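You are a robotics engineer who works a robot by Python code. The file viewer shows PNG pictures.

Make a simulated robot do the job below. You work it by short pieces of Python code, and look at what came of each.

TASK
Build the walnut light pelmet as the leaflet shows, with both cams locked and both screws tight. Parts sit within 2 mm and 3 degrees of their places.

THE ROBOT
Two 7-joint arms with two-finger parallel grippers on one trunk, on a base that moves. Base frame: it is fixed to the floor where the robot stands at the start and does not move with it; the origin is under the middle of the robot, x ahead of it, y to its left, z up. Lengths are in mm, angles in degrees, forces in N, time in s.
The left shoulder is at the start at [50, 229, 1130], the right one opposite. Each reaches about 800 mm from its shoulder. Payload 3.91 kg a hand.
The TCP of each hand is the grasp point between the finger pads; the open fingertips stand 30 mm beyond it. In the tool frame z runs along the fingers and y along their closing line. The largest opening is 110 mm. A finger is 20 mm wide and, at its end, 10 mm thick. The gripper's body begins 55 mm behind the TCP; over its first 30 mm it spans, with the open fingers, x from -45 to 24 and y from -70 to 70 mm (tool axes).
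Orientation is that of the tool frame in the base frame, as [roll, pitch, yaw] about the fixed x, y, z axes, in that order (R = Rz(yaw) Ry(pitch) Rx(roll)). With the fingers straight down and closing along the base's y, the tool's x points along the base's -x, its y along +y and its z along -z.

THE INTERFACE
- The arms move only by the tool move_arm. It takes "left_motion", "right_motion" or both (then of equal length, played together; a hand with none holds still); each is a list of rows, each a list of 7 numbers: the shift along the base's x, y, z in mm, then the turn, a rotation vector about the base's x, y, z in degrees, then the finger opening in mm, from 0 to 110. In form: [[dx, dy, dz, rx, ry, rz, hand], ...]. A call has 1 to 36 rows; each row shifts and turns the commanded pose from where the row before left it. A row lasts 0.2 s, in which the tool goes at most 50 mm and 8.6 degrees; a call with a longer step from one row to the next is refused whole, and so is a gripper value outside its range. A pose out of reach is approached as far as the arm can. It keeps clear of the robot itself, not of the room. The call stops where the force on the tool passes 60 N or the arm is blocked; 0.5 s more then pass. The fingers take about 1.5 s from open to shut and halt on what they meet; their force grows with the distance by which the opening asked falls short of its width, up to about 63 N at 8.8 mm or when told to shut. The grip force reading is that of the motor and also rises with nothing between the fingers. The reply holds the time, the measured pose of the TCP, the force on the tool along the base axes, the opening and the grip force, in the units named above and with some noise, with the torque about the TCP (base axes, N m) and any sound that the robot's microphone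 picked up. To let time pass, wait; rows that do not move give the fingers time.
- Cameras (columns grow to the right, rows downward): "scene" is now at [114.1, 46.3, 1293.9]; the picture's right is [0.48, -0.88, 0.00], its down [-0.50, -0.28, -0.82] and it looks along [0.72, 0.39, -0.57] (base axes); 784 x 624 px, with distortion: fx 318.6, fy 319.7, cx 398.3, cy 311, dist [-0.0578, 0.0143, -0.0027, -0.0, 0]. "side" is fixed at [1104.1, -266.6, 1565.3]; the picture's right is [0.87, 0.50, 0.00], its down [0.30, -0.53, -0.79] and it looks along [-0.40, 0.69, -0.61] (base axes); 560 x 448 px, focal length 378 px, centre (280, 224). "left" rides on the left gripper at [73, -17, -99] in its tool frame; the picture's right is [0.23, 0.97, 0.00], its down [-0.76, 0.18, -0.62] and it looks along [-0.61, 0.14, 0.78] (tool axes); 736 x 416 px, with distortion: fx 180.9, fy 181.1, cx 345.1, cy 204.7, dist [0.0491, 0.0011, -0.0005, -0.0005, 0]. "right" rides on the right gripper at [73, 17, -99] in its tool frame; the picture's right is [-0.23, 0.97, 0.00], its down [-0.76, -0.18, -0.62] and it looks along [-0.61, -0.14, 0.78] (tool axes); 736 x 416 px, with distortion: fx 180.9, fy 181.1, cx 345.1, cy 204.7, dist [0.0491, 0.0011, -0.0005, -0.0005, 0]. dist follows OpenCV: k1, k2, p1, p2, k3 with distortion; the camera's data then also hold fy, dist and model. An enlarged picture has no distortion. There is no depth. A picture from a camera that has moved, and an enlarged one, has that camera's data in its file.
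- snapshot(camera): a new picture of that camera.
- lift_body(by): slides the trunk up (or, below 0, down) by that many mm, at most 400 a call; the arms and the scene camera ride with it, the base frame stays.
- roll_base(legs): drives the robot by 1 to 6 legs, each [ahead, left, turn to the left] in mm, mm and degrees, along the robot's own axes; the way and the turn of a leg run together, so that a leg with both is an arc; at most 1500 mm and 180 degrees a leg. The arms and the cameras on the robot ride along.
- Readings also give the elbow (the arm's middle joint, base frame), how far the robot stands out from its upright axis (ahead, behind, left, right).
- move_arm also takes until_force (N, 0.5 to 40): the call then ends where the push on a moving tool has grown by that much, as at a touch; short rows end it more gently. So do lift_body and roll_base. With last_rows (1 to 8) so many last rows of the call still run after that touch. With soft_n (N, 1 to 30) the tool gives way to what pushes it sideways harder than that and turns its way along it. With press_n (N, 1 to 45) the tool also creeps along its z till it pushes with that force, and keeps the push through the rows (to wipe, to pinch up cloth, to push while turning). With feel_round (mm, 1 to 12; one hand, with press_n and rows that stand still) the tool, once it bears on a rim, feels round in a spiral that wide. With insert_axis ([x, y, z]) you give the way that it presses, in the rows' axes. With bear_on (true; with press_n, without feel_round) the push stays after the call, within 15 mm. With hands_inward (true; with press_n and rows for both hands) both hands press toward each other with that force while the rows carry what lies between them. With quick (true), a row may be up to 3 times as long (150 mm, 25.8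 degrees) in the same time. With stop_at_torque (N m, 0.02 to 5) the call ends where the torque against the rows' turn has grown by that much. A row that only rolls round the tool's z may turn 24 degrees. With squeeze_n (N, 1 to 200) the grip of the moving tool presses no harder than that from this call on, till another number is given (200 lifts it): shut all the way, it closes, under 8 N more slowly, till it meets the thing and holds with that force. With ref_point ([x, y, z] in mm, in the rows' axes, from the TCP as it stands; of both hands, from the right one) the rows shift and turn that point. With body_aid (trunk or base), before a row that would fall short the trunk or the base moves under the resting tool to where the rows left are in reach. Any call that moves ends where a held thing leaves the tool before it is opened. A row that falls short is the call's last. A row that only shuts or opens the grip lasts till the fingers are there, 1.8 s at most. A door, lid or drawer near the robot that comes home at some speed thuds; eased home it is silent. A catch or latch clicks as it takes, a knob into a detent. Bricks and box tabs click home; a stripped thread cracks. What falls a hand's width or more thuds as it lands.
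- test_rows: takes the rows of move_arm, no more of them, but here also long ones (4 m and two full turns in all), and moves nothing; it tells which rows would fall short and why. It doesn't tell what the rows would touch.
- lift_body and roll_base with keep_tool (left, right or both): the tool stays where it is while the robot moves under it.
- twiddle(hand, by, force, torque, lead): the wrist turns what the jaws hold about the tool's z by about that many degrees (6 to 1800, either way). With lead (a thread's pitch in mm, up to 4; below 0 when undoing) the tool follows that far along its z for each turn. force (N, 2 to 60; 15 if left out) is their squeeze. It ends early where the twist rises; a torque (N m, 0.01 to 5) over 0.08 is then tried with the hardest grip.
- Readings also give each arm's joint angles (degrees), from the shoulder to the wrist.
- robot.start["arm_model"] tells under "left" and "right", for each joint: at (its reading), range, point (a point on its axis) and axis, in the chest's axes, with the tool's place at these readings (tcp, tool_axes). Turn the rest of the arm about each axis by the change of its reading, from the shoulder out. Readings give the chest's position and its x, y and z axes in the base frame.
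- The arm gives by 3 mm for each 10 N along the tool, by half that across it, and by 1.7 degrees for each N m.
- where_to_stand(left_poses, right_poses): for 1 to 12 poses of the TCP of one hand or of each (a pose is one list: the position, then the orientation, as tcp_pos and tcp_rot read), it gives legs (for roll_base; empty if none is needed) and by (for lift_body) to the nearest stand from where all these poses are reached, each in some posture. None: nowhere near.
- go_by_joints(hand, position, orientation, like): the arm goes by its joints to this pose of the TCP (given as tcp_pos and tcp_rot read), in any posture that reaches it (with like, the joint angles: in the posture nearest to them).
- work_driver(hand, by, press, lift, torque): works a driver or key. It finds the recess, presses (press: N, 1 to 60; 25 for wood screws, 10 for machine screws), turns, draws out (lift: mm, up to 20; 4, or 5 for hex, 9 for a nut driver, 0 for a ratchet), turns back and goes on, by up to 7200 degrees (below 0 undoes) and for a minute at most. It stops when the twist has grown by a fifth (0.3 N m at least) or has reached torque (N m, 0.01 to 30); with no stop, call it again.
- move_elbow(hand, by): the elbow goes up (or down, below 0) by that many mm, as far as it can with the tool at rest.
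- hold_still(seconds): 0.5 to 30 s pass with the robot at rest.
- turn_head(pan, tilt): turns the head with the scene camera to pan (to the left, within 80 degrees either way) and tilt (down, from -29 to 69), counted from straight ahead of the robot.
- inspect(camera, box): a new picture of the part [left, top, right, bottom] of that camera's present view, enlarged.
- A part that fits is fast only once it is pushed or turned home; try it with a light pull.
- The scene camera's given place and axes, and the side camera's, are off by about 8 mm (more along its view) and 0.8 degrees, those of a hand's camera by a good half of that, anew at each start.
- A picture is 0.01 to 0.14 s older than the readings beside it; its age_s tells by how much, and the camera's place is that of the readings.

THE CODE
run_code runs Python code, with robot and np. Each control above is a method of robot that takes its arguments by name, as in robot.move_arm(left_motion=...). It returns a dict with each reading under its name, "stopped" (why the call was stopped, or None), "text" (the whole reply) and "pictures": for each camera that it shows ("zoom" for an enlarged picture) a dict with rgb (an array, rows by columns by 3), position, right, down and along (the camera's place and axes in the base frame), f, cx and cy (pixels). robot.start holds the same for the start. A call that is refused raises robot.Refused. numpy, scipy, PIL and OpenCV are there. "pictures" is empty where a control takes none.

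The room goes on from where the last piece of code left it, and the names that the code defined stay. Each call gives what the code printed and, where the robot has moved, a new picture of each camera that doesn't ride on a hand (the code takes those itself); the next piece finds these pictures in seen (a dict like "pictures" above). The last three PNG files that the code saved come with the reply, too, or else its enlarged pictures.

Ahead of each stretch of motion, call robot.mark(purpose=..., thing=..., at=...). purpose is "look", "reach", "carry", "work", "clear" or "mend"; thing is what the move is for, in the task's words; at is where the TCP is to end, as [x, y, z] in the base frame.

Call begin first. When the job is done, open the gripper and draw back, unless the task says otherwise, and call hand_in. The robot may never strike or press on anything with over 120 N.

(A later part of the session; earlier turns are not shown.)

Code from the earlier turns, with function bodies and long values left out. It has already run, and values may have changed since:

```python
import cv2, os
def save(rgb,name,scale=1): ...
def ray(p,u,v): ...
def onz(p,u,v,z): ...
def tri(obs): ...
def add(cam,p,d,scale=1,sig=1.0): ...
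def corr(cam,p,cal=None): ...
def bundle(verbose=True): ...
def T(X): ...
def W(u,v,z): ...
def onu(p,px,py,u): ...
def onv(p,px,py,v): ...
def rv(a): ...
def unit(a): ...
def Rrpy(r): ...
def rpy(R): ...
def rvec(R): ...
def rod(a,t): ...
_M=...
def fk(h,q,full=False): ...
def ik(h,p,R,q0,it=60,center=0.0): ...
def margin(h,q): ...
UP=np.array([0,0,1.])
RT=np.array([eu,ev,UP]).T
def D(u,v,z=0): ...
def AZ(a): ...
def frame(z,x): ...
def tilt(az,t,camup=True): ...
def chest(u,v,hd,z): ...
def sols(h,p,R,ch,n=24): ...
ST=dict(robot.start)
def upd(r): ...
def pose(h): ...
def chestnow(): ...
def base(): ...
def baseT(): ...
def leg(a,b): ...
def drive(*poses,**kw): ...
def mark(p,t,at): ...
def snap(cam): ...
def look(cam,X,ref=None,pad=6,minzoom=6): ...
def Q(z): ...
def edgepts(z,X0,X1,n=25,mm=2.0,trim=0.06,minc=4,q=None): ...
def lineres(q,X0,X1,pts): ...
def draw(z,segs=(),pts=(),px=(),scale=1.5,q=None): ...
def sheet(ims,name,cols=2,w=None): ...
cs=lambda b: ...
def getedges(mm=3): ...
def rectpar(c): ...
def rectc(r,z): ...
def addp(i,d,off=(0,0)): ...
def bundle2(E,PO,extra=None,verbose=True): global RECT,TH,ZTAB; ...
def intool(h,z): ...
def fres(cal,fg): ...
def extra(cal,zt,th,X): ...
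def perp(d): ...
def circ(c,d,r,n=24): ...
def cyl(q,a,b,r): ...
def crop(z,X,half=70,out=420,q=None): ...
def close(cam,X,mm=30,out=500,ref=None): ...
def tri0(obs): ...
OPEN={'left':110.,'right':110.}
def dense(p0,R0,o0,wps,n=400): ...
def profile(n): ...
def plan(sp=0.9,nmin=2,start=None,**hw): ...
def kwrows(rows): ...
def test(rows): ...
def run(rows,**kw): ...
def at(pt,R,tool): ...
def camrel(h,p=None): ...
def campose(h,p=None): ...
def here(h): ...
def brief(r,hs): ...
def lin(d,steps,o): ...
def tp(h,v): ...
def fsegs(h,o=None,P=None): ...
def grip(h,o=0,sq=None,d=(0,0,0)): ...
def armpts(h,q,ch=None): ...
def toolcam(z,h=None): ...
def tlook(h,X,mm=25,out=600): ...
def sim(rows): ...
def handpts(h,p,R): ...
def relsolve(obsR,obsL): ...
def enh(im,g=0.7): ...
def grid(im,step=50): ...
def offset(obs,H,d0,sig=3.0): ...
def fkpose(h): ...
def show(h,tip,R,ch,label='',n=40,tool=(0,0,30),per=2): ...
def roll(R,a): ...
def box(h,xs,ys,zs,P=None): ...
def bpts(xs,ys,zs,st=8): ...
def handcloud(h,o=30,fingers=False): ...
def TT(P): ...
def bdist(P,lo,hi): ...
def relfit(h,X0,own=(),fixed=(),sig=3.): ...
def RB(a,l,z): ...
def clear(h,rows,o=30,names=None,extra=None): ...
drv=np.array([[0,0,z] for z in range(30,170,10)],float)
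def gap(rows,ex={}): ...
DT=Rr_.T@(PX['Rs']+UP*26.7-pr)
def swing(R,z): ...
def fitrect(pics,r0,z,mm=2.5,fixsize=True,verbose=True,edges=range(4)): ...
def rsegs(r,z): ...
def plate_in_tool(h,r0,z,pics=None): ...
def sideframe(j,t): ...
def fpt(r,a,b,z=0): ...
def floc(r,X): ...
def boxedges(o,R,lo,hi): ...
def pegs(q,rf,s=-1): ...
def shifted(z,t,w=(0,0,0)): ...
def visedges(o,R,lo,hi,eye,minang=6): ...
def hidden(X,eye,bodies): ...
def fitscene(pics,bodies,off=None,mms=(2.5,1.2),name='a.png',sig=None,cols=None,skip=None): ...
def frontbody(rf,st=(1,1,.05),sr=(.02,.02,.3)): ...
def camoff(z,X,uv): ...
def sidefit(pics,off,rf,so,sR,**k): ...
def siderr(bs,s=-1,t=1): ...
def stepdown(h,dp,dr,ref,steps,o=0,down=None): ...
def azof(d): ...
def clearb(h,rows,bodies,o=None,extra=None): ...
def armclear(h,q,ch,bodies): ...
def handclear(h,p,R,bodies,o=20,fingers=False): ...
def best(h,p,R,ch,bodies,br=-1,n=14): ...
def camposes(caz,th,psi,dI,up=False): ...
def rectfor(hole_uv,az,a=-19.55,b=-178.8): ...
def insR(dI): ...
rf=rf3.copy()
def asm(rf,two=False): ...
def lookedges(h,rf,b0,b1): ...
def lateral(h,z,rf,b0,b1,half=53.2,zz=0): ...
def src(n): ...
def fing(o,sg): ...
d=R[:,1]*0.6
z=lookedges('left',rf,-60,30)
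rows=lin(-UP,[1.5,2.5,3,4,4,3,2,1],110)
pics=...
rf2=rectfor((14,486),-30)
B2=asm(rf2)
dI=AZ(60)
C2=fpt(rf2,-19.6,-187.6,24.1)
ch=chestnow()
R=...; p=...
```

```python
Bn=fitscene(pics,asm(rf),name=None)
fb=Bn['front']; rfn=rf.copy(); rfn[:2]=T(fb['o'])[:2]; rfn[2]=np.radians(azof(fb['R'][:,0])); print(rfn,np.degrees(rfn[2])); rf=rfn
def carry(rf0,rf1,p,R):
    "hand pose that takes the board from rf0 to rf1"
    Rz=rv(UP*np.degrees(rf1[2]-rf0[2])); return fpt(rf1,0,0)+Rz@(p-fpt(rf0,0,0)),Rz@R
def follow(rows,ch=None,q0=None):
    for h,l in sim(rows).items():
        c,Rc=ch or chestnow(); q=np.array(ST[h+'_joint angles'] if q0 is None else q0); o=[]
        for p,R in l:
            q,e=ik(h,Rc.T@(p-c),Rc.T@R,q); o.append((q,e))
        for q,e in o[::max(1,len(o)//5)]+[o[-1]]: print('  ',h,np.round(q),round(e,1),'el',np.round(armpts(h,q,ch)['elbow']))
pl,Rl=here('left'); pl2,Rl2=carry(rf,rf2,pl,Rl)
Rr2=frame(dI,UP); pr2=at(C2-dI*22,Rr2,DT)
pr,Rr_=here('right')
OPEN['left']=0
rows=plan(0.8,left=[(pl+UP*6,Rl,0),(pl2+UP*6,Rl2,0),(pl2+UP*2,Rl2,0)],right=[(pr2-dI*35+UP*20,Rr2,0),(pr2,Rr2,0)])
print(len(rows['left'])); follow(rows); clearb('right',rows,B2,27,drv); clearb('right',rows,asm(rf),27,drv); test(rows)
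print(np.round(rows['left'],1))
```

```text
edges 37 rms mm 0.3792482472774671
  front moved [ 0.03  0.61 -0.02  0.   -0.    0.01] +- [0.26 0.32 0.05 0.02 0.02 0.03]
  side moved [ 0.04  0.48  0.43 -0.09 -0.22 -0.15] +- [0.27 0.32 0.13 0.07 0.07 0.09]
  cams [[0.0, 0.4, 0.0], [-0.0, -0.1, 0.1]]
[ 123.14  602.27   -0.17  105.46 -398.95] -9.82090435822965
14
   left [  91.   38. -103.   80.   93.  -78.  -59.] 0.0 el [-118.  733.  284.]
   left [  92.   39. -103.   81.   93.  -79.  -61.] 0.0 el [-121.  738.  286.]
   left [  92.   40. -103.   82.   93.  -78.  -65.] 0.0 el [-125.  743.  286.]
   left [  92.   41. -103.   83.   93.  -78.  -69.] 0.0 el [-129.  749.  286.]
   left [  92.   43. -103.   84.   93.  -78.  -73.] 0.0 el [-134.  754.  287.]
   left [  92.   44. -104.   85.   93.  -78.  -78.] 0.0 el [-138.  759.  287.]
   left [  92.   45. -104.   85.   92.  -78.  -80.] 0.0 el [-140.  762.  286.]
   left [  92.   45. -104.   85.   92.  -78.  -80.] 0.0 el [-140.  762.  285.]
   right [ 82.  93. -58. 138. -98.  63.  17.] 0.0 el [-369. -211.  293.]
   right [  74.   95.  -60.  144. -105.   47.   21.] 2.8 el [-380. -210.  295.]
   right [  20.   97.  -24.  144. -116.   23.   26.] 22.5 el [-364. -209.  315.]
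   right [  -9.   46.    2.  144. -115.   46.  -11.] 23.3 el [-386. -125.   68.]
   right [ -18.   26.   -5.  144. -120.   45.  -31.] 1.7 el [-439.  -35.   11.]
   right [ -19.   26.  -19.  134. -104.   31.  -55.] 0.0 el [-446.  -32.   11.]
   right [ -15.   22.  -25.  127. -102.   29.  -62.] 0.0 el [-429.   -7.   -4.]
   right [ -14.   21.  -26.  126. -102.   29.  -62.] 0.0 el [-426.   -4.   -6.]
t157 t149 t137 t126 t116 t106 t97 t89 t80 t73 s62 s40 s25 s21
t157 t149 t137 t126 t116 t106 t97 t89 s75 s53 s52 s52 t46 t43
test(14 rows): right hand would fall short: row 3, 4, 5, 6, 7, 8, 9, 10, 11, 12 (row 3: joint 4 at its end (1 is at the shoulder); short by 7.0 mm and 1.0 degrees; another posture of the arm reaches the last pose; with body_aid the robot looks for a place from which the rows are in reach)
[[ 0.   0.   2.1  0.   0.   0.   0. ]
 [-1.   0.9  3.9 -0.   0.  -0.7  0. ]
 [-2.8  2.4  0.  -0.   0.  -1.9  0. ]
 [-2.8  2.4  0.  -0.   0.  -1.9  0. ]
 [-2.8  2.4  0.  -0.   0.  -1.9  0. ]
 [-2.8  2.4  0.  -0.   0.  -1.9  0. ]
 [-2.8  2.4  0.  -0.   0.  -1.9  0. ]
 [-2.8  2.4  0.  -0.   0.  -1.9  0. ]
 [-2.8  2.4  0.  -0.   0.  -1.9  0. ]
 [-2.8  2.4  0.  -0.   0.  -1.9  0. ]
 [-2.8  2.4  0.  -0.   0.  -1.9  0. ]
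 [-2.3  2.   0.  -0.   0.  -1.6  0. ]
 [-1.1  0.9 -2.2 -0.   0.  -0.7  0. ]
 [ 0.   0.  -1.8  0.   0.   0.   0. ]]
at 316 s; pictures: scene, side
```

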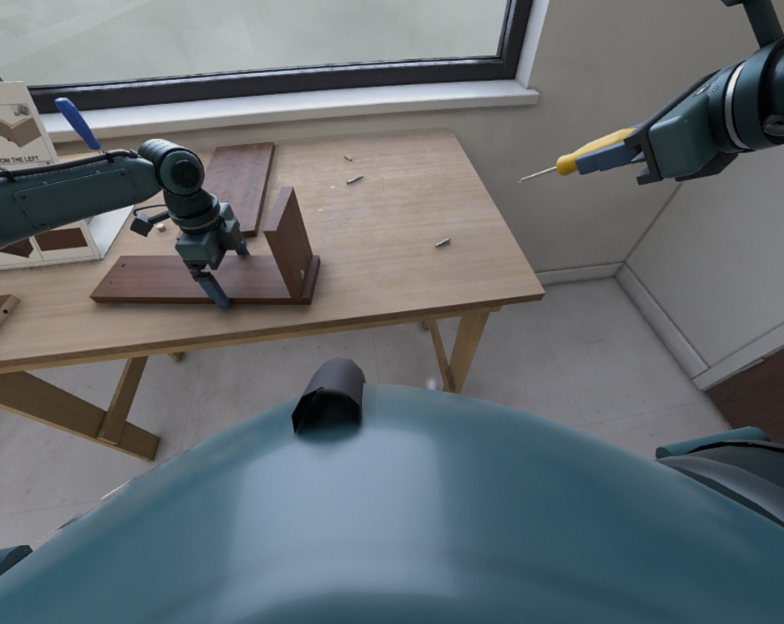

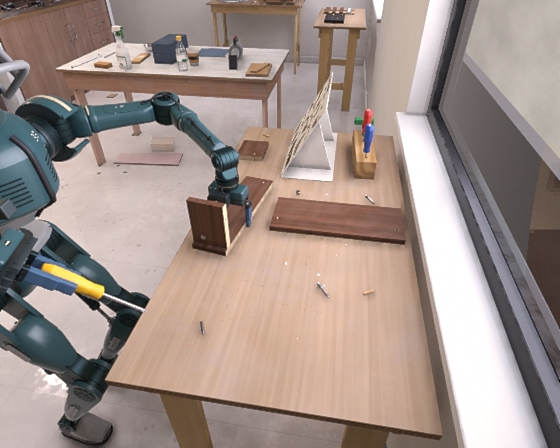

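```python
def slerp(Ra,Rb,t): return rv(rvec(Rb@Ra.T)*t)@Ra
def bow(h,p0,R0,p1,R1,dmin,n=3,o=0):
    "waypoints whose wrist keeps dmin from the shoulder"
    c,Rc=chestnow(); p,R,P,A=fk(h,ST[h+'_joint angles'],True); sh=c+Rc@P[1]; L=np.linalg.norm(p-P[5]); out=[]
    for t in np.linspace(0,1,n+2)[1:-1]:
        Rm=slerp(R0,R1,t); w=(p0-R0[:,2]*L)*(1-t)+(p1-R1[:,2]*L)*t; d=w-sh; w=sh+unit(d)*max(dmin,np.linalg.norm(d)); out.append((w+Rm[:,2]*L,Rm,o))
    return out
pa=pr2-dI*15+UP*5
rows=plan(0.75,left=[(pl+UP*6,Rl,0),(pl2+UP*6,Rl2,0),(pl2+UP*2,Rl2,0)],right=bow('right',pr,Rr_,pa,Rr2,275)+[(pa,Rr2,0),(pr2,Rr2,0)])
print(len(rows['left'])); follow({'right':rows['right']}); clearb('right',rows,B2,27,drv); clearb('right',rows,asm(rf),27,drv); t=test(rows)
print([np.round(T(p+R@DT)).tolist() for p,R in sim(rows)['right']])
```

```text
15
   right [ 82.  92. -58. 137. -99.  63.  17.] 0.0 el [-364. -210.  292.]
   right [  73.   85.  -67.  135. -114.   43.   22.] 0.0 el [-326. -207.  276.]
   right [  58.   76.  -72.  135. -147.   27.   43.] 0.0 el [-288. -196.  238.]
   right [  18.   59.  -47.  135. -164.   20.   35.] 0.0 el [-307. -159.  123.]
   right [   5.   47.  -50.  129. -164.    3.   16.] 0.0 el [-341. -115.   60.]
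   right [   7.   43.  -53.  126. -164.    3.   14.] 0.0 el [-333.  -99.   47.]
t157 t148 t135 t121 t106 t90 t76 t65 t57 t51 t48 f46 s38 s26 s21
t157 t148 t135 t121 t106 t90 t76 t65 t57 t51 s38 s19 s42 t45 t43
test(15 rows): every row is in reach
[[99.0, 65.0, 157.0], [109.0, 86.0, 149.0], [127.0, 119.0, 136.0], [138.0, 154.0, 121.0], [141.0, 188.0, 106.0], [137.0, 222.0, 90.0], [130.0, 255.0, 76.0], [116.0, 289.0, 64.0], [97.0, 321.0, 56.0], [75.0, 353.0, 50.0], [50.0, 384.0, 47.0], [22.0, 415.0, 46.0], [-2.0, 439.0, 47.0], [-4.0, 455.0, 43.0], [-1.0, 459.0, 42.0]]
at 316 s; pictures: scene, side
```

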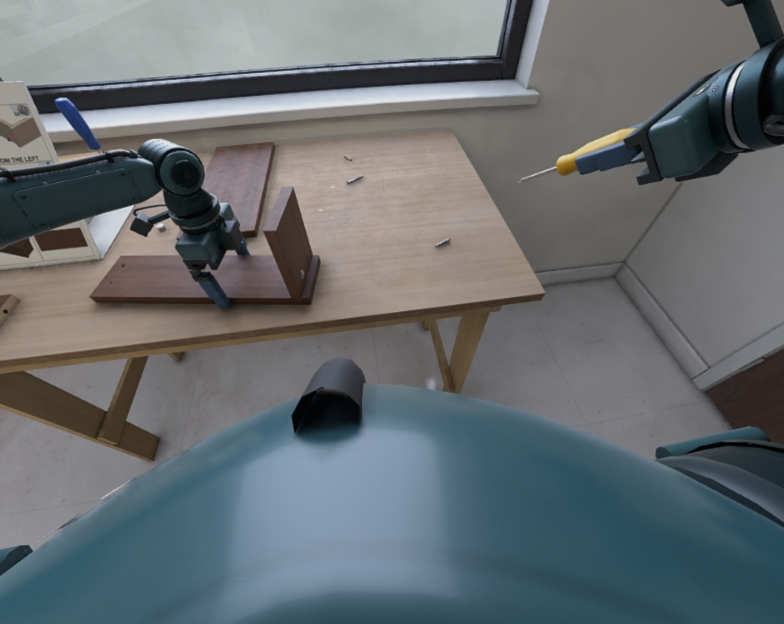

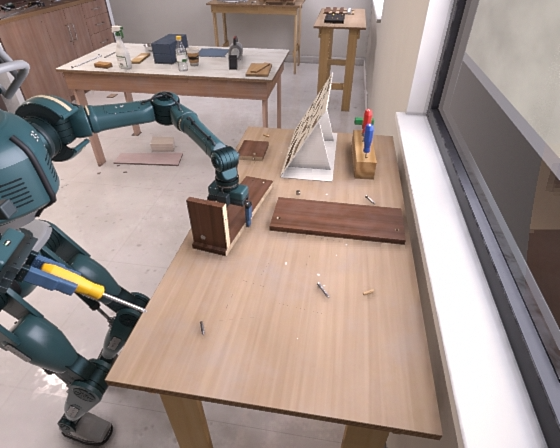

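```python
mark('carry','front board with end piece, to lock the cam',pl2)
r=run(rows)
if not r['stopped']:
    mark('work','hold the front board down',pl2)
    r=run({'left':np.zeros((2,7))},press_n=16,bear_on=True)
    brief(r,['right'])
```

```text
left T [ 94.91 587.79  34.09] read-cam [ 0.15 -1.28  0.06] F [-0.54 -0.01 -6.8 ] M [-0.01  0.03 -0.01] open 106.4 grip 62.6 q [92.1, 44.6, -104.0, 85.7, 92.7, -77.6, -79.4]
  right T [-80.97 322.59  45.48] read-cam [-2.39  0.04 -0.62] F [-0.6   0.66 -0.8 ] M [-0.02  0.02  0.01] open 26.5 grip 63.4 q [6.9, 43.1, -52.7, 126.0, -165.0, 3.0, 15.7]
  t 319.9 stopped None chest z 1123.2 ["left joints allow a turn about the tool's z of: [90.0, -250.0]", "right joints allow a turn about the tool's z of: [240.0, -180.0]", 'stops so far: 3']
  left T [ 97.11 588.4   30.58] read-cam [-0.96 -1.56 -0.92] F [ 2.53 -0.66  9.7 ] M [0.37 0.64 0.15] open 106.4 grip 63.0 q [91.6, 44.1, -103.9, 84.9, 92.3, -77.5, -79.5]
  t 320.8 stopped None chest z 1124.6 ['left_mean force: [-1.24, 1.02, 3.77]', 'left_still pressing with: 16', 'right_mean force: [0.02, -0.09, -0.66]', "left joints allow a turn about the tool's z of: [90.0, -250.0]", 'stops so far: 3']
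  right T [-82.45 323.37  45.31] read-cam [-0.92 -0.74 -0.15] F [-0.65 -0.29  0.5 ] M [-0.05  0.02  0.  ] open 26.5 grip 63.0 q [6.9, 43.1, -52.7, 125.9, -165.0, 2.9, 15.7]
  t 320.8 stopped None chest z 1124.6 ['left_mean force: [-1.24, 1.02, 3.77]', 'left_still pressing with: 16', 'right_mean force: [0.02, -0.09, -0.66]', "left joints allow a turn about the tool's z of: [90.0, -250.0]", 'stops so far: 3']
at 321 s; pictures: scene, side
```

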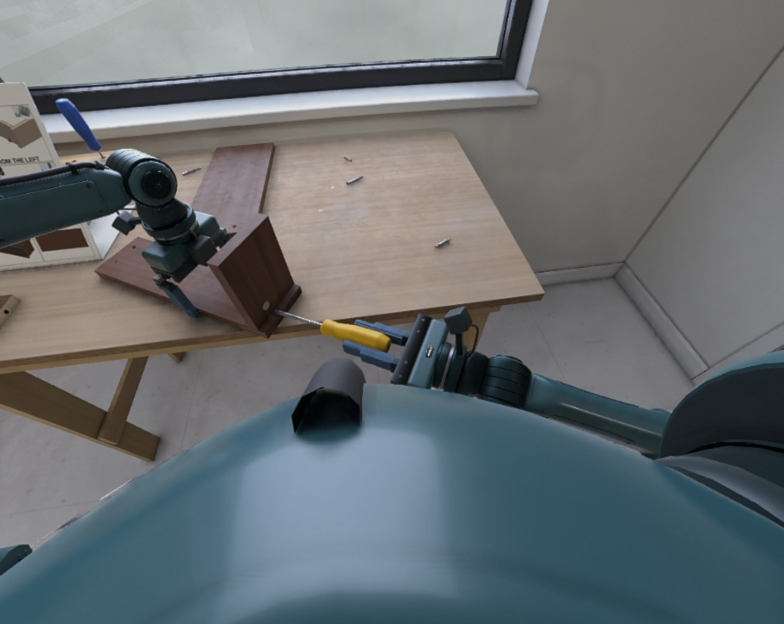

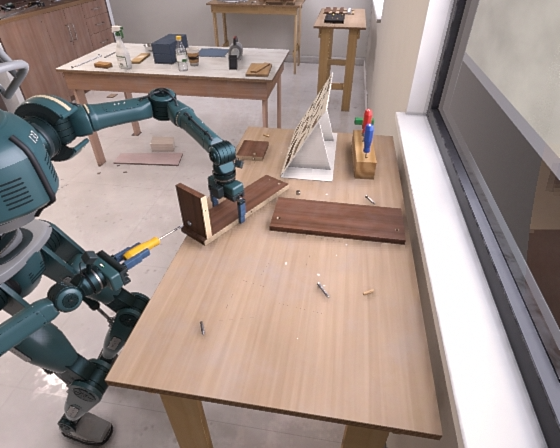

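```python
rf=rf2.copy()
pics=[look('scene',[fpt(rf,a,b,z) for a in(-55,55) for b in(-200,200) for z in(-18,145)]),look('side',[fpt(rf,a,b,z) for a in(-55,55) for b in(-200,200) for z in(-18,145)])]
B=asm(rf); B['front']['st']=np.array([3,3,.1]); B['front']['sr']=np.array([.1,.1,1]); B['side']['st']=(3,3,.3); B['side']['sr']=1
Bn=fitscene(pics,B,name='b.png')
fb=Bn['front']; rf[:2]=T(fb['o'])[:2]; rf[2]=np.radians(azof(fb['R'][:,0])); print(rf,np.degrees(rf[2]))
C2=fpt(rf,-19.6,-188.6,24.1); tip=tp('right',DT); M=(C2+tip)/2
zs=[close(c,M,28,600) for c in('scene','side','right')]
sheet([grid(draw(dict(z,rgb=enh(z['rgb'])),pts=[C2,tip],scale=1)) for z in zs],'a.png',3)
```

```text
edges 36 rms mm 0.307481809739137
  front moved [ 1.41 -0.53 -0.08 -0.02  0.    0.24] +- [0.33 0.43 0.12 0.05 0.07 0.04]
  side moved [ 1.84 -1.21  0.47 -0.03 -0.04  0.26] +- [0.35 0.43 0.17 0.08 0.08 0.12]
  cams [[0.4, 0.8, -0.5], [-0.1, -0.1, 0.3]]
[ 121.74  630.54   -0.52  105.46 -398.95] -29.75789784234286
at 321 s; pictures: b.png, a.png
```

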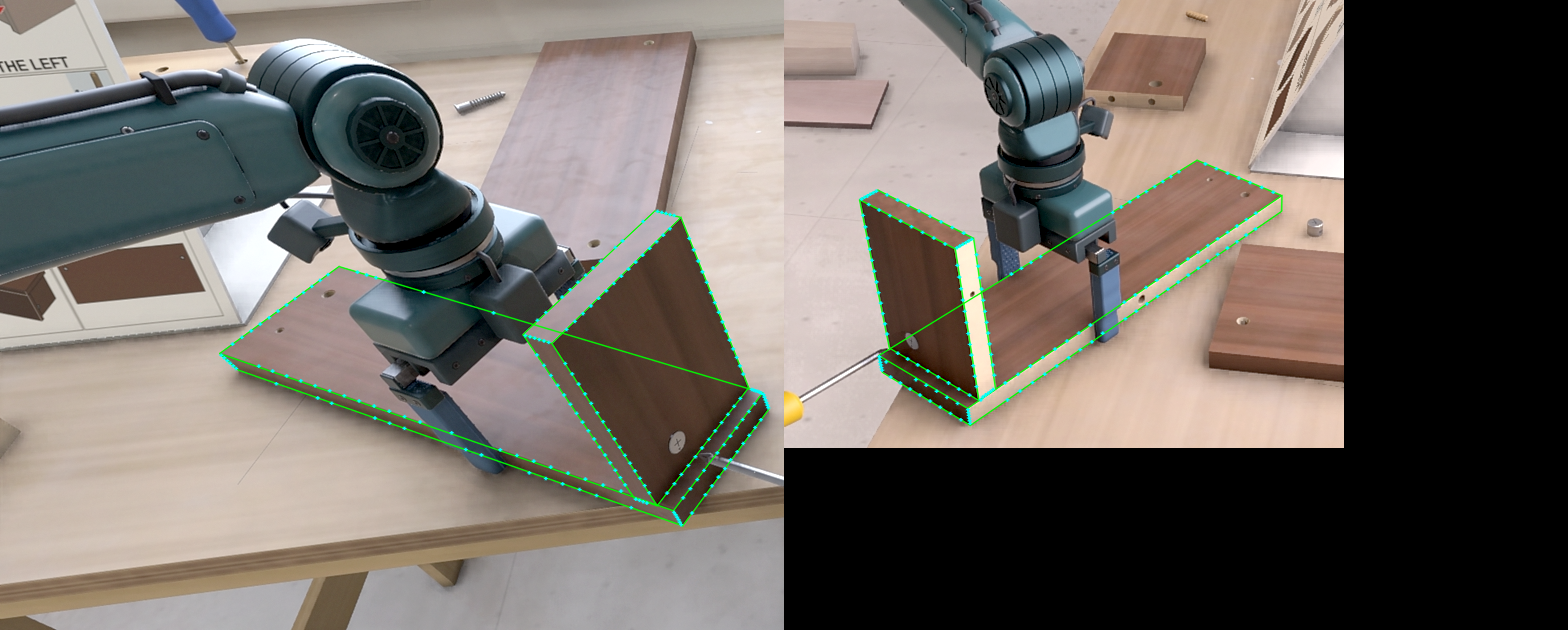

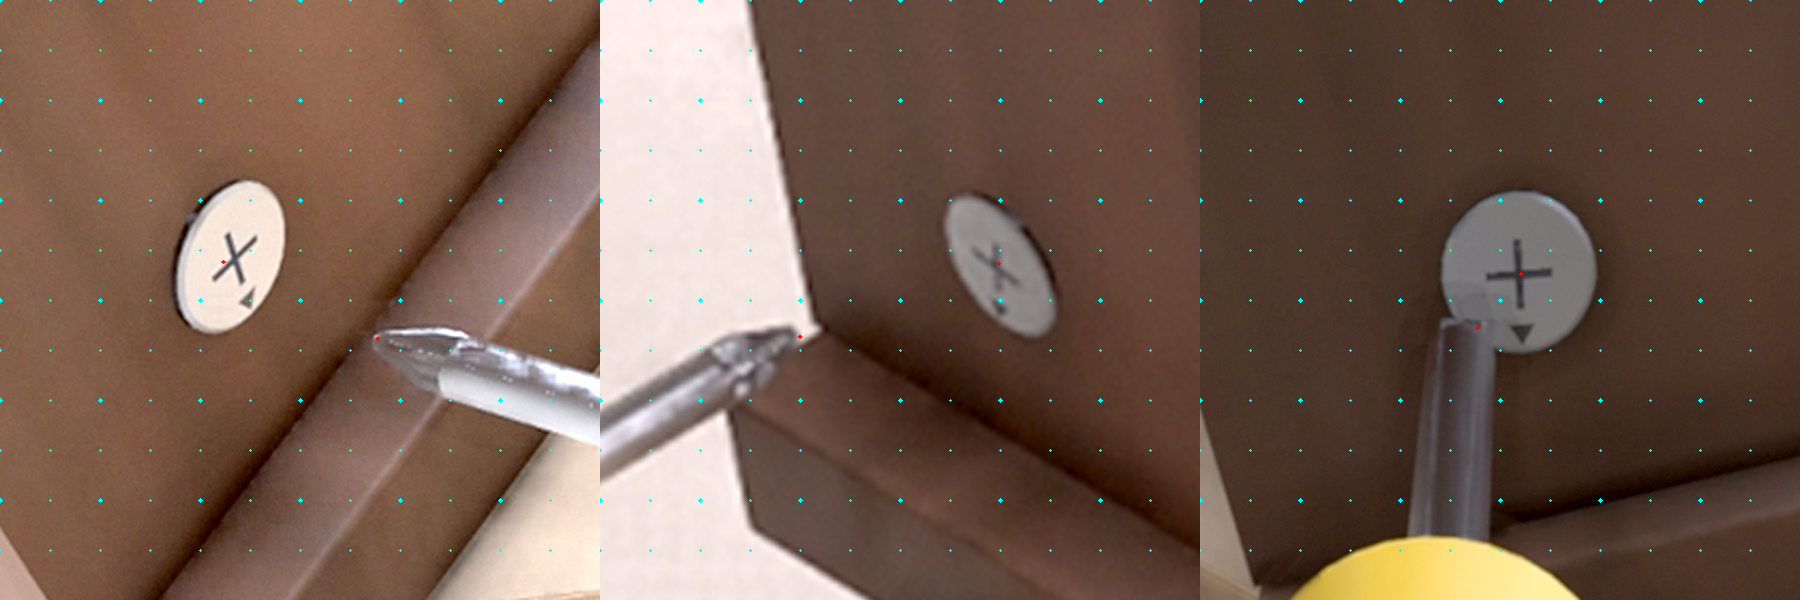

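```python
im=zs[2]['rgb'][230:380,200:350]; save(grid(cv2.resize(enh(im,1.0),None,fx=5,fy=5,interpolation=cv2.INTER_CUBIC)),'a.png')
d=offset([(zs[0],(235,258),(375,338)),(zs[1],(397,265),(198,331))],C2,C2-tip)
print('along',d@dI,'left',d@np.cross(UP,dI),'up',d@UP)
d3=offset([(zs[0],(235,258),(375,338)),(zs[1],(397,265),(198,331)),(zs[2],(319,273),(273,293))],C2,C2-tip)
print('along',d3@dI,'left',d3@np.cross(UP,dI),'up',d3@UP)
p,R=here('right'); print(RT.T@R[:,2], azof(R[:,2]), R.T@UP)
zt=[close(c,tp('right',(0,0,60)),125,700) for c in('scene','side')]
qs=[Q(z) for z in zt]
sheet([draw(dict(z,rgb=enh(z['rgb'])),[(tp('right',(0,0,-10)),tp('right',DT))],scale=1) for z in zt],'b.png',2)
```

```text
offset [13.67 14.65 -1.95] prior [13.3  15.79 -1.9 ] res [ 0.55  0.4   0.37 -0.63  0.25 -0.31 -0.02]
along 19.518877350863388 left -4.515334516599396 up -1.9519691867061038
offset [13.28 15.34 -3.56] prior [13.3  15.79 -1.9 ] res [ 1.78 -7.19 -0.31 -4.85 -2.42  7.61  0.05 -0.14 -0.55]
along 19.92271296444145 left -3.833197289116068 up -3.5604263969061116
[ 0.5   0.87 -0.  ] 60.152577886975415 [ 1. -0. -0.]
at 321 s; pictures: a.png, b.png
```

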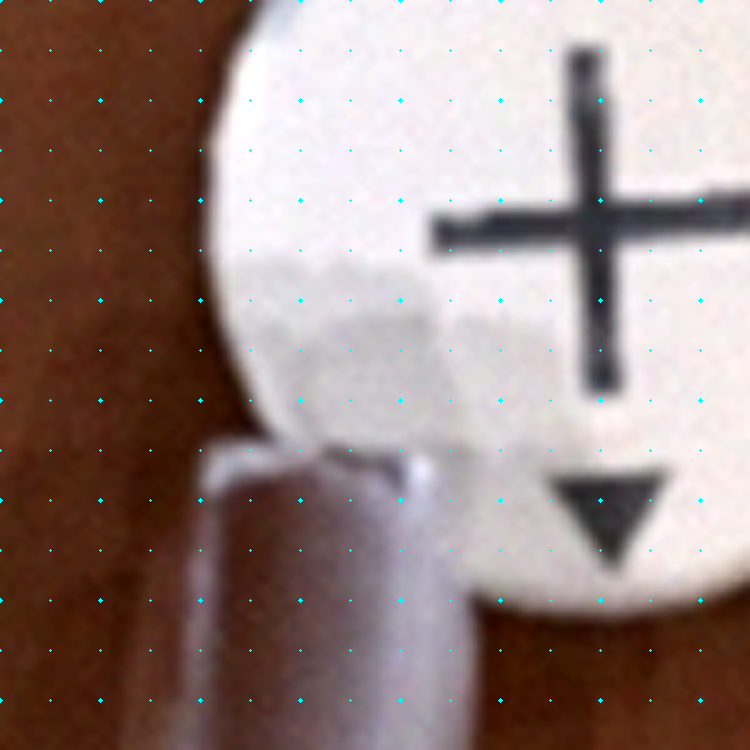

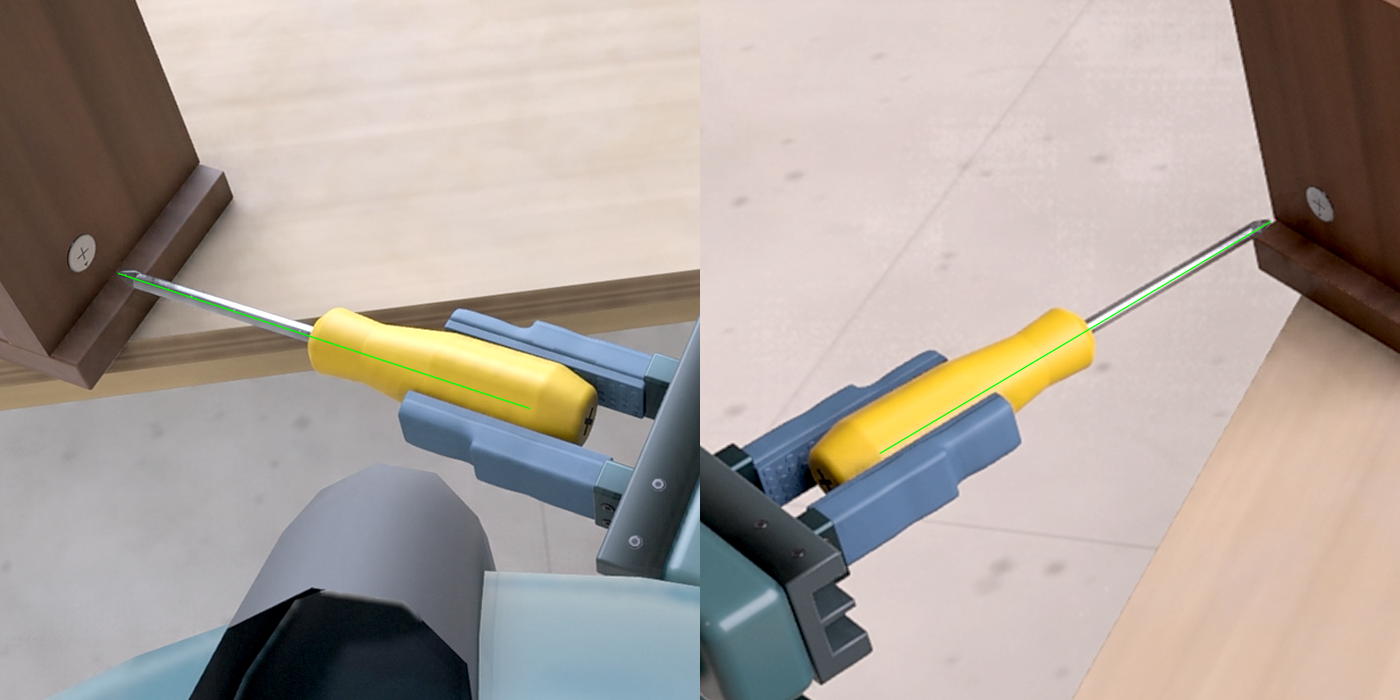

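```python
d=offset([(zs[0],(235,258),(375,338)),(zs[1],(397,265),(198,331)),(zs[2],(319,273),(266,322))],C2,C2-tip)
dI=AZ(np.degrees(rf[2])+90); print('along',d@dI,'left',d@np.cross(UP,dI),'up',d@UP)
p,R=here('right'); lat=d-dI*(d@dI)
rows=lin(dI,[3,4,4,3,2,1.5,1,1,1,1,1,1,1,1,1,1],0); rows[:3,:3]+=lat/3
mark('reach','cam',p+d)
r=run({'right':rows},until_force=6)
C2=fpt(rf,-19.6,-188.6,24.1)
zs=[close(c,C2,20,600) for c in('scene','side','right')]
sheet([grid(enh(z['rgb'])) for z in zs],'a.png',3); print('moved',(here('right')[0]-p)@dI)
```

```text
offset [13.63 14.72 -2.15] prior [13.3  15.79 -1.9 ] res [ 0.66 -0.48  0.24 -1.17 -0.21  0.92  0.23 -0.29 -0.08]
along 19.54949585443087 left -4.526470293349988 up -2.148776339557428
  right T [-69.51 338.43  44.96] read-cam [ 1.44 -1.24 -1.7 ] F [ 0.47 -0.18 -1.1 ] M [-0.02  0.04 -0.08] open 26.5 grip 63.3 q [8.8, 39.0, -52.7, 122.9, -148.5, 4.6, -1.3]
  t 323.9 stopped stopped in row 10 (right hand): the force on the tool changed by as much as was asked; the commanded pose now lies on the row's line, as far along as the tool got chest z 1124.5 ['left_still pressing with: 16', "right joints allow a turn about the tool's z of: [240.0, -180.0]", 'stops so far: 3', "stopped in row 10 (right hand): the force on the tool changed by as much as was asked; the commanded pose now lies on the row's line, as far along as the tool got"]
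moved 19.492464074621928
at 324 s; pictures: scene, side, a.png
```

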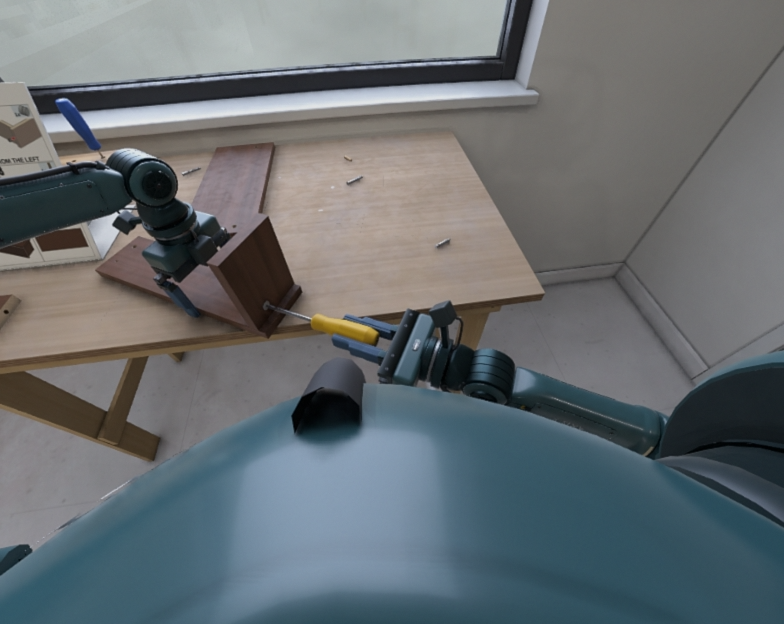

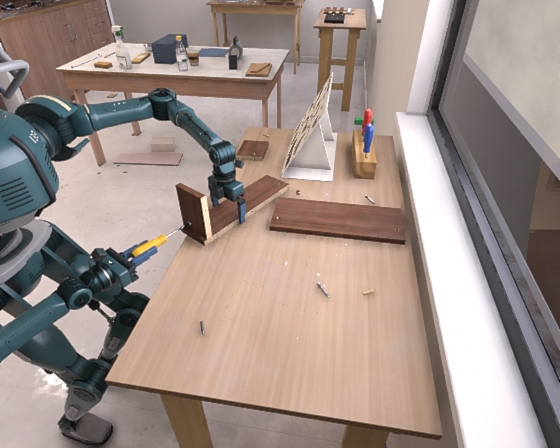

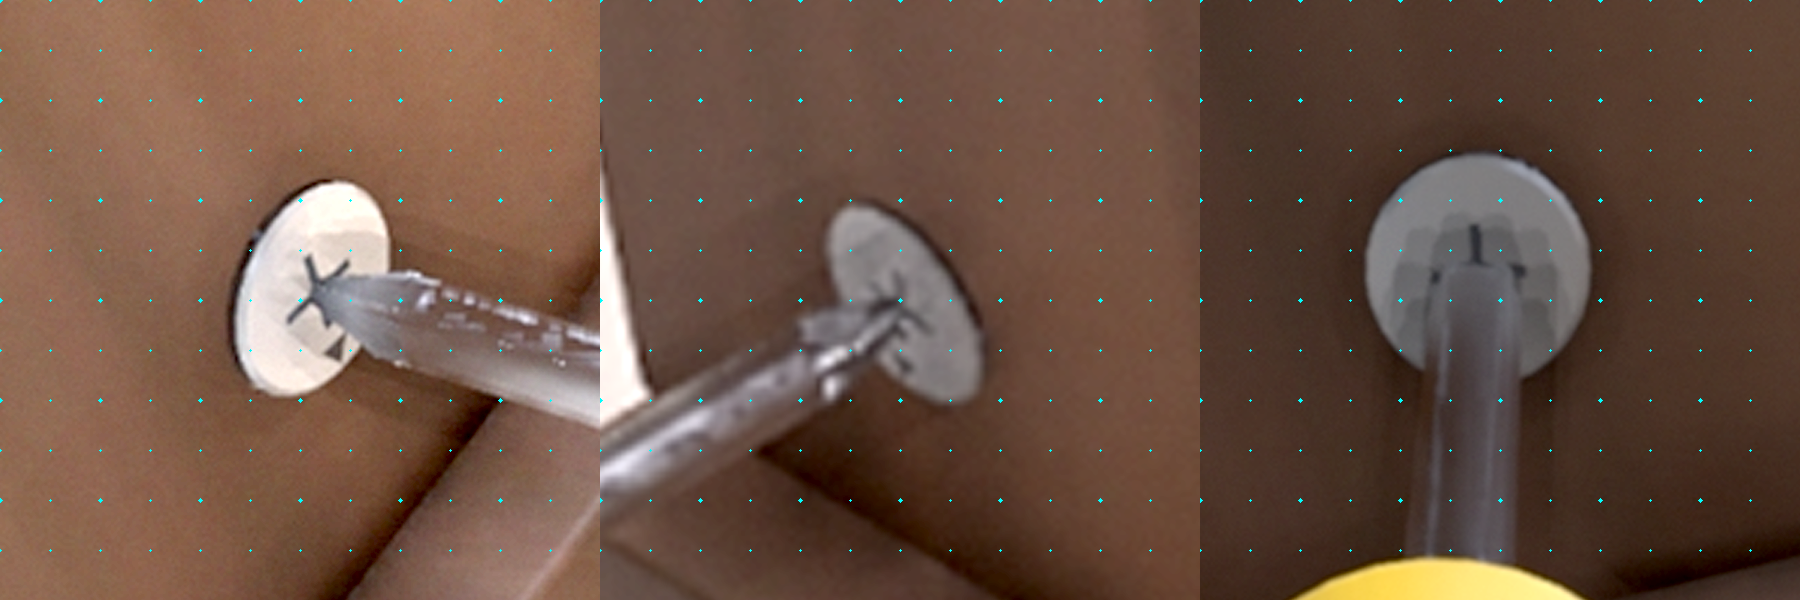

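```python
q=toolcam(zs[2]); o,dd=ray(q,278,273); print('tip in tool',o+dd*(159.3-o[2])/dd[2],DT)
DT=(DT+o+dd*(159.3-o[2])/dd[2])/2
p,R=here('right'); pf0=fkpose('right')
mark('work','cam',p)
def turnrows(ax,steps): return np.array([np.r_[0,0,0,ax*s,0] for s in steps])
r=run({'right':turnrows(dI,[0,0,0,4,8,8,8,8,8,8,8,8,8,8,4])},press_n=15,ref_point=(R@DT).tolist(),stop_at_torque=0.6)
def camlook(C):
    zs=[close(c,C,20,600) for c in('scene','side','right')]
    sheet([enh(z['rgb']) for z in zs],'a.png',3); return zs
def dstate(pf0,dI):
    pf=fkpose('right'); print('tip moved',(pf[0]+pf[1]@DT-pf0[0]-pf0[1]@DT)@np.array([dI,np.cross(UP,dI),UP]).T,'turned',rvec(pf[1]@pf0[1].T)@dI,'push',np.array(ST['right_ft_force'])@dI,'twist',np.array(ST['right_wrist_torque'])@dI,'left F',RT.T@np.array(ST['left_ft_force']))
zs=camlook(C2); dstate(pf0,dI)
```

```text
tip in tool [ -1.02  -0.03 159.3 ] [ -1.42   1.25 159.1 ]
  right T [-64.79 343.68  43.  ] read-cam [ 0.11 -1.05  0.16] F [ -8.6  -13.61  -1.1 ] M [-0.09  0.05  0.36] open 26.5 grip 62.4 q [-1.3, 28.8, -39.1, 121.7, -108.0, 17.0, 38.9]
  t 327.4 stopped None chest z 1124.5 ['left_still pressing with: 16', "right joints allow a turn about the tool's z of: [130.0, -270.0]", 'stops so far: 3']
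tip moved [ 6.61  2.79 -1.18] turned 88.04509656728558 push -16.08580468543268 twist -0.005050894058158664 left F [7.34 9.27 9.7 ]
at 328 s; pictures: scene, side, a.png
```

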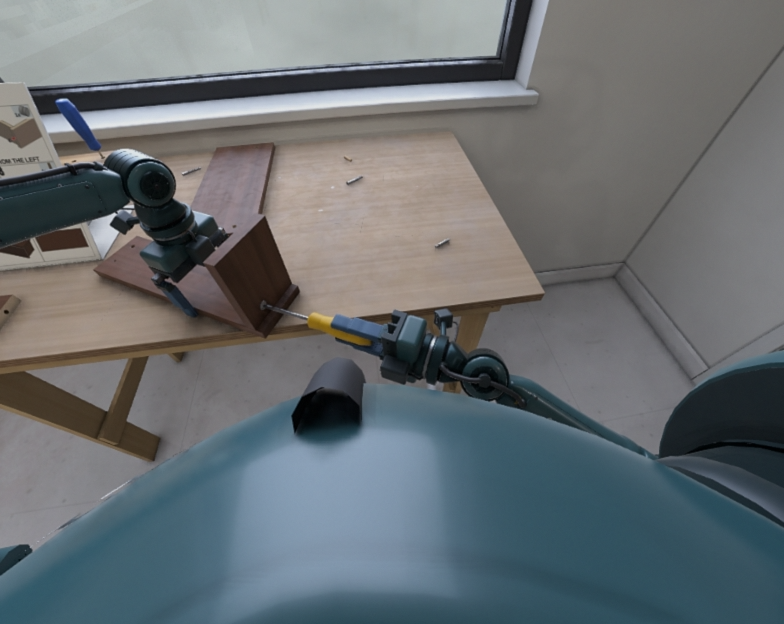

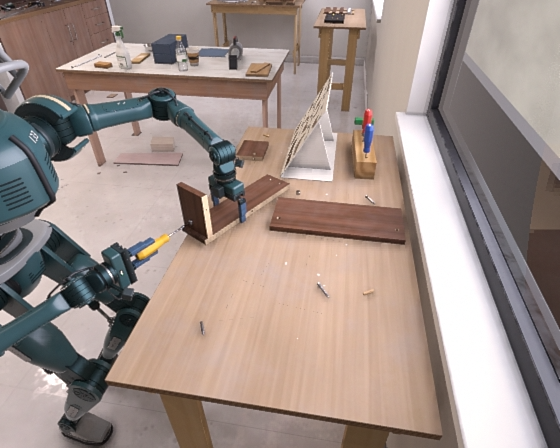

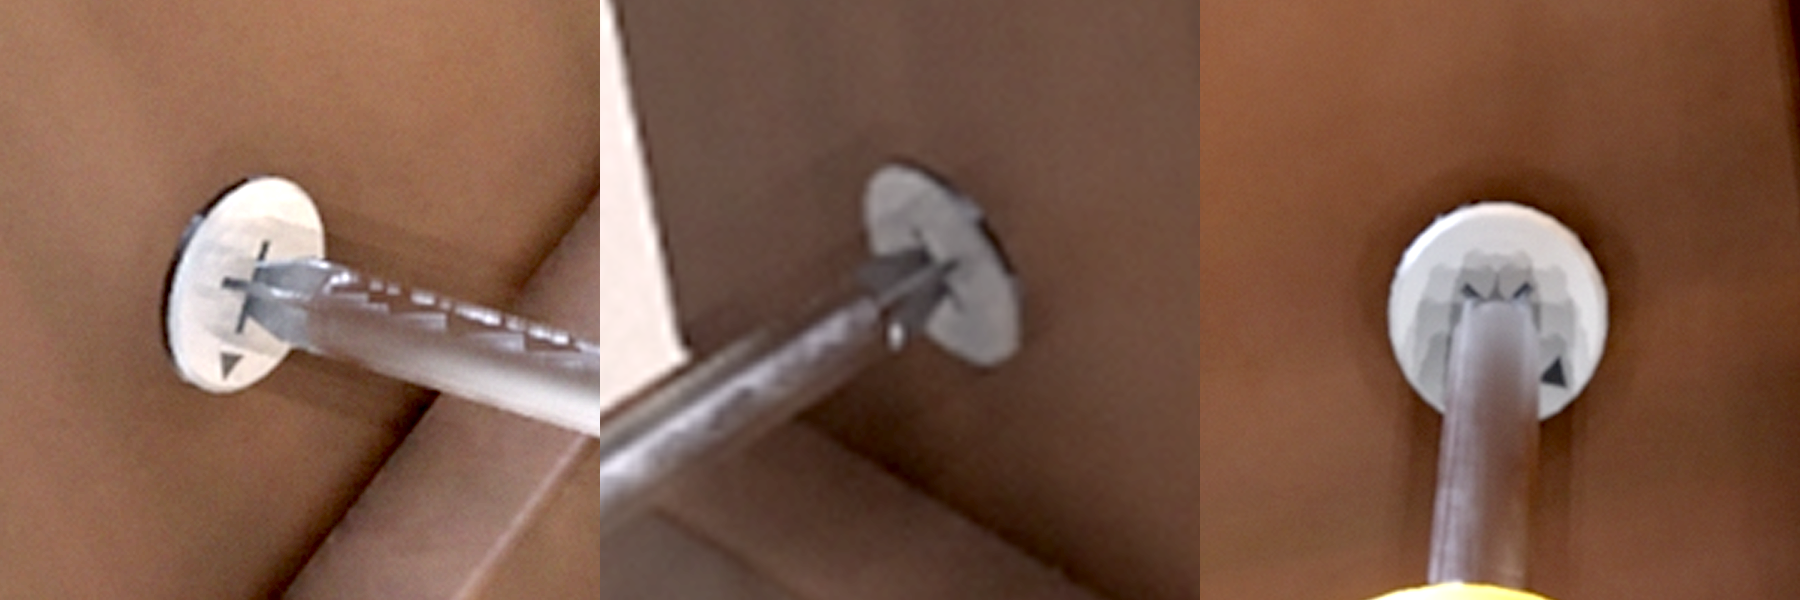

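```python
p,R=here('right')
rows={'right':turnrows(dI,[4]+[8]*14+[6,4])}
r=run(rows,press_n=17,ref_point=(R@DT).tolist(),stop_at_torque=0.7)
zs=camlook(C2); dstate(pf0,dI)
```

```text
right T [-66.05 343.33  38.27] read-cam [-0.4   1.38  0.18] F [-10.96 -14.74   0.1 ] M [-0.23 -0.82  0.22] open 26.5 grip 63.4 q [-15.7, 4.4, -18.7, 121.3, -107.4, 43.4, 145.2]
  t 331.7 stopped None chest z 1124.5 ['left_still pressing with: 16', "right joints allow a turn about the tool's z of: [0.0, -360.0]", 'stops so far: 3']
tip moved [ 7.16  3.61 -1.83] turned -147.11722629663396 push -18.233380747246134 twist -0.8285110605714904 left F [11.44 10.15  9.8 ]
at 333 s; pictures: scene, side, a.png
```

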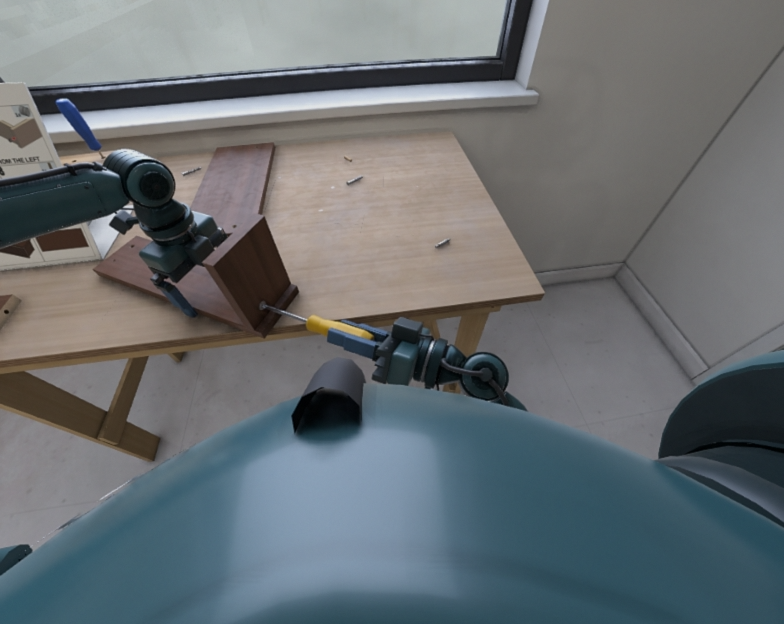

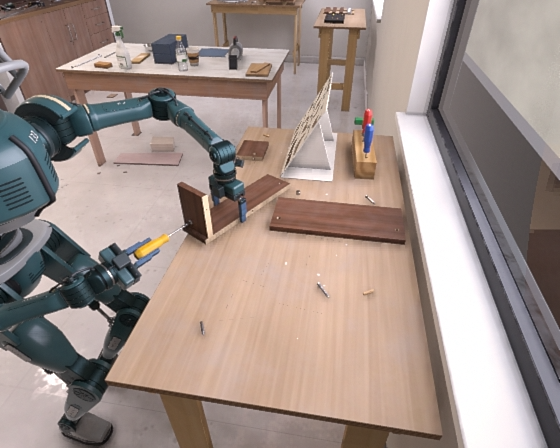

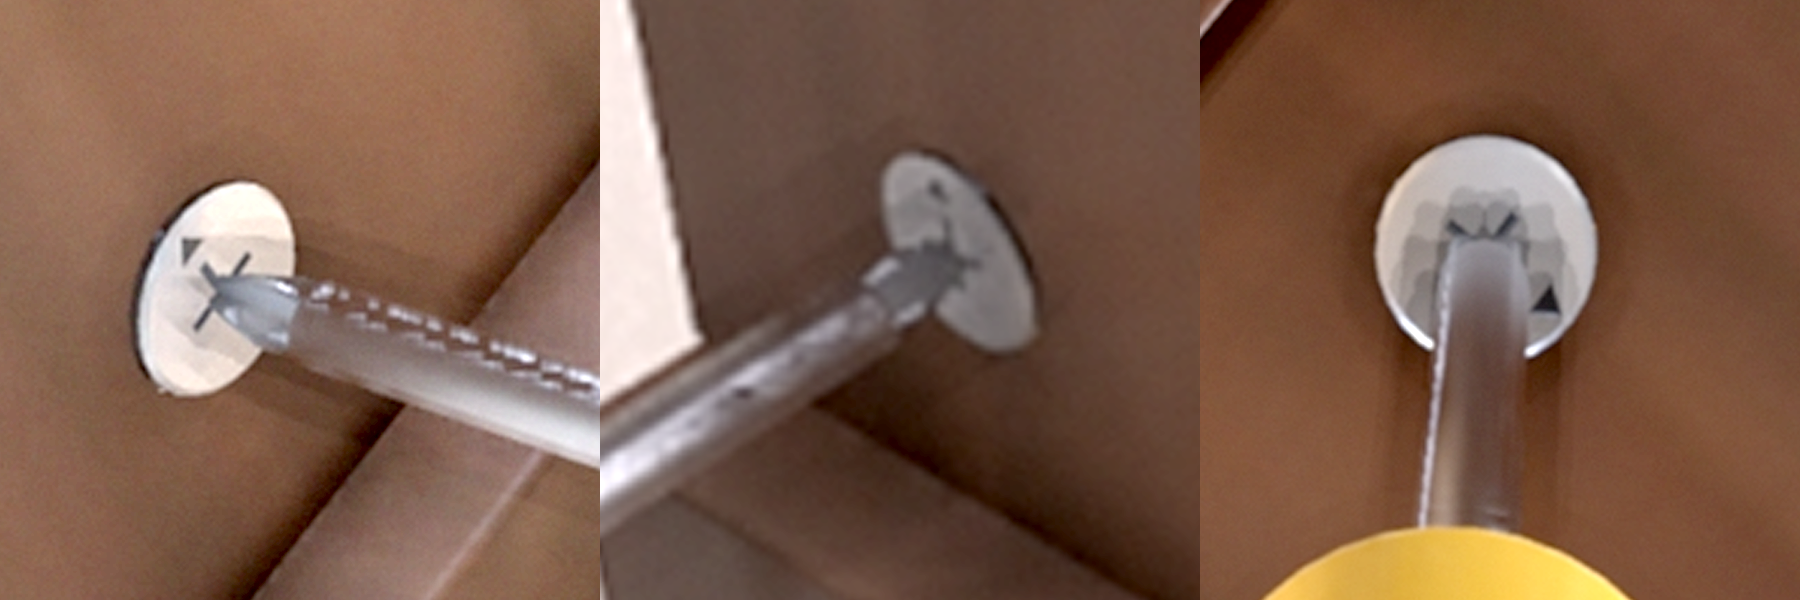

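```python
rows={'right':turnrows(dI,[0,0]+[3]*9)}
t=test(rows); follow(rows)
# arrow angle from the scene picture
def camangle(z,C,dI,cuv,auv):
    q=Q(z); P=[]
    for uv in(cuv,auv):
        o,d=ray(q,*uv); P.append(o+d*((C-o)@dI)/(d@dI))
    v=P[1]-P[0]; return np.degrees(np.arctan2(v@np.cross(UP,dI),v@-UP))%360,np.linalg.norm(v)
print(camangle(zs[0],C2,dI,(221,291),(191,248)),camangle(zs[1],C2,dI,(354,254),(337,190)))
```

```text
test(11 rows): every row is in reach
   right [ -16.    5.  -19.  121. -107.   43.  145.] 0.0 el [-439.   82.  -19.]
   right [ -16.    4.  -18.  121. -107.   44.  148.] 0.0 el [-440.   84.  -19.]
   right [ -16.    3.  -18.  121. -107.   45.  153.] 0.0 el [-442.   89.  -19.]
   right [ -16.    2.  -17.  121. -108.   46.  159.] 0.0 el [-443.   94.  -19.]
   right [ -17.    1.  -16.  121. -108.   47.  164.] 0.0 el [-445.   99.  -19.]
   right [ -17.    0.  -16.  121. -108.   48.  170.] 0.0 el [-446.  104.  -18.]
   right [ -17.    0.  -16.  121. -108.   48.  170.] 0.0 el [-446.  104.  -18.]
(np.float64(175.67498728613907), np.float64(4.954128970428541)) (np.float64(173.478438507615), np.float64(5.082687649447341))
at 333 s; pictures: scene, side
```

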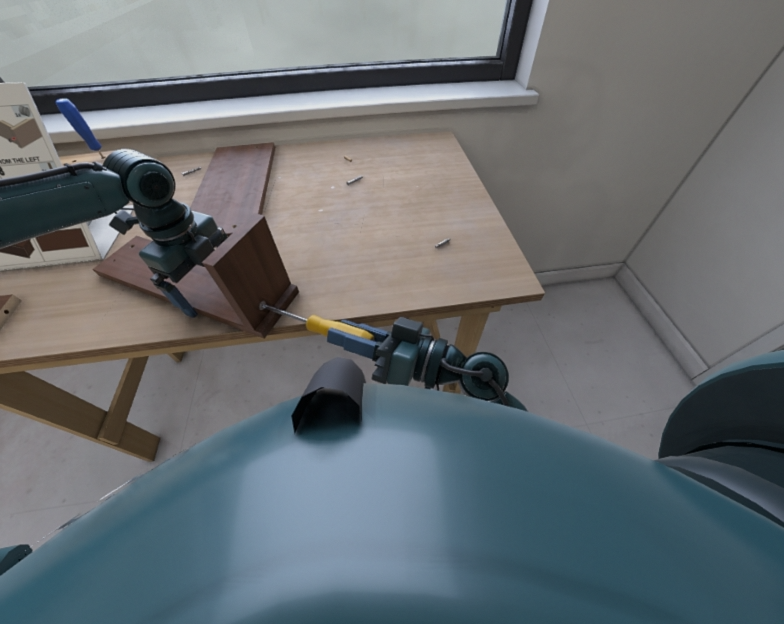

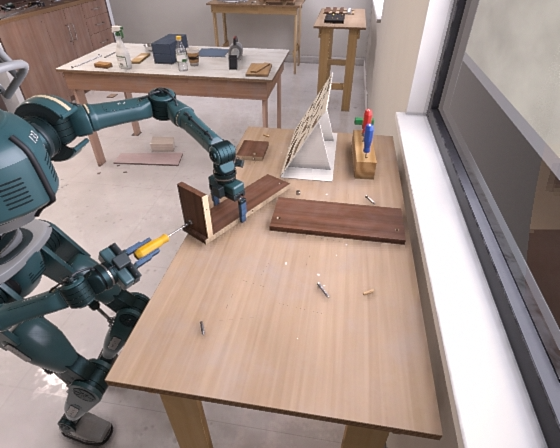

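```python
p,R=here('right')
rows={'right':turnrows(dI,[0,0]+[2.5]*9)}
r=run(rows,press_n=26,ref_point=(R@DT).tolist(),stop_at_torque=0.4)
zs=camlook(C2); dstate(pf0,dI); print(r['text'][-600:])
```

```text
right T [-67.22 343.04  38.56] read-cam [1.6  0.5  0.69] F [-2.57 -4.15 -0.5 ] M [-0.02 -0.19 -0.03] open 26.5 grip 62.9 q [-15.6, 4.7, -18.7, 121.3, -107.0, 43.3, 144.3]
  t 333.7 stopped stopped in row 3 (right hand): the torque grew by the amount asked; the commanded pose is now the measured one chest z 1124.5 ['left_still pressing with: 16', "right joints allow a turn about the tool's z of: [0.0, -360.0]", 'stops so far: 3', 'stopped in row 3 (right hand): the torque grew by the amount asked; the commanded pose is now the measured one']
tip moved [ 6.73  3.27 -1.5 ] turned -147.94514267346582 push -4.88058653078721 twist -0.17051084842003353 left F [5.88 7.7  9.1 ]
ht_finger_force: 62.9
right_joint angles: [-15.6, 4.7, -18.7, 121.3, -107.0, 43.3, 144.3]
right_elbow: [148.8, -174.5, 821.9]
right joints allow a turn about the tool's z of: [0.0, -360.0]
trunk travel left (down, up): [-344.0, 159.0]
robot x, y, heading: [74.4, 60.6, 21.3]
stands out: [588.0, 295.0, 499.0, 306.0]
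chest position: [72.6, 60.7, 1124.5]
chest axes: [[0.9315, 0.3638, 0.0007], [-0.3638, 0.9315, 0.0004], [-0.0006, -0.0006, 1.0]]
head pan, tilt: [-10.0, 52.0]
stops so far: 3
stopped in row 3 (right hand): the torque grew by the amount asked; the commanded pose is now the measured one
at 337 s; pictures: scene, side, a.png
```

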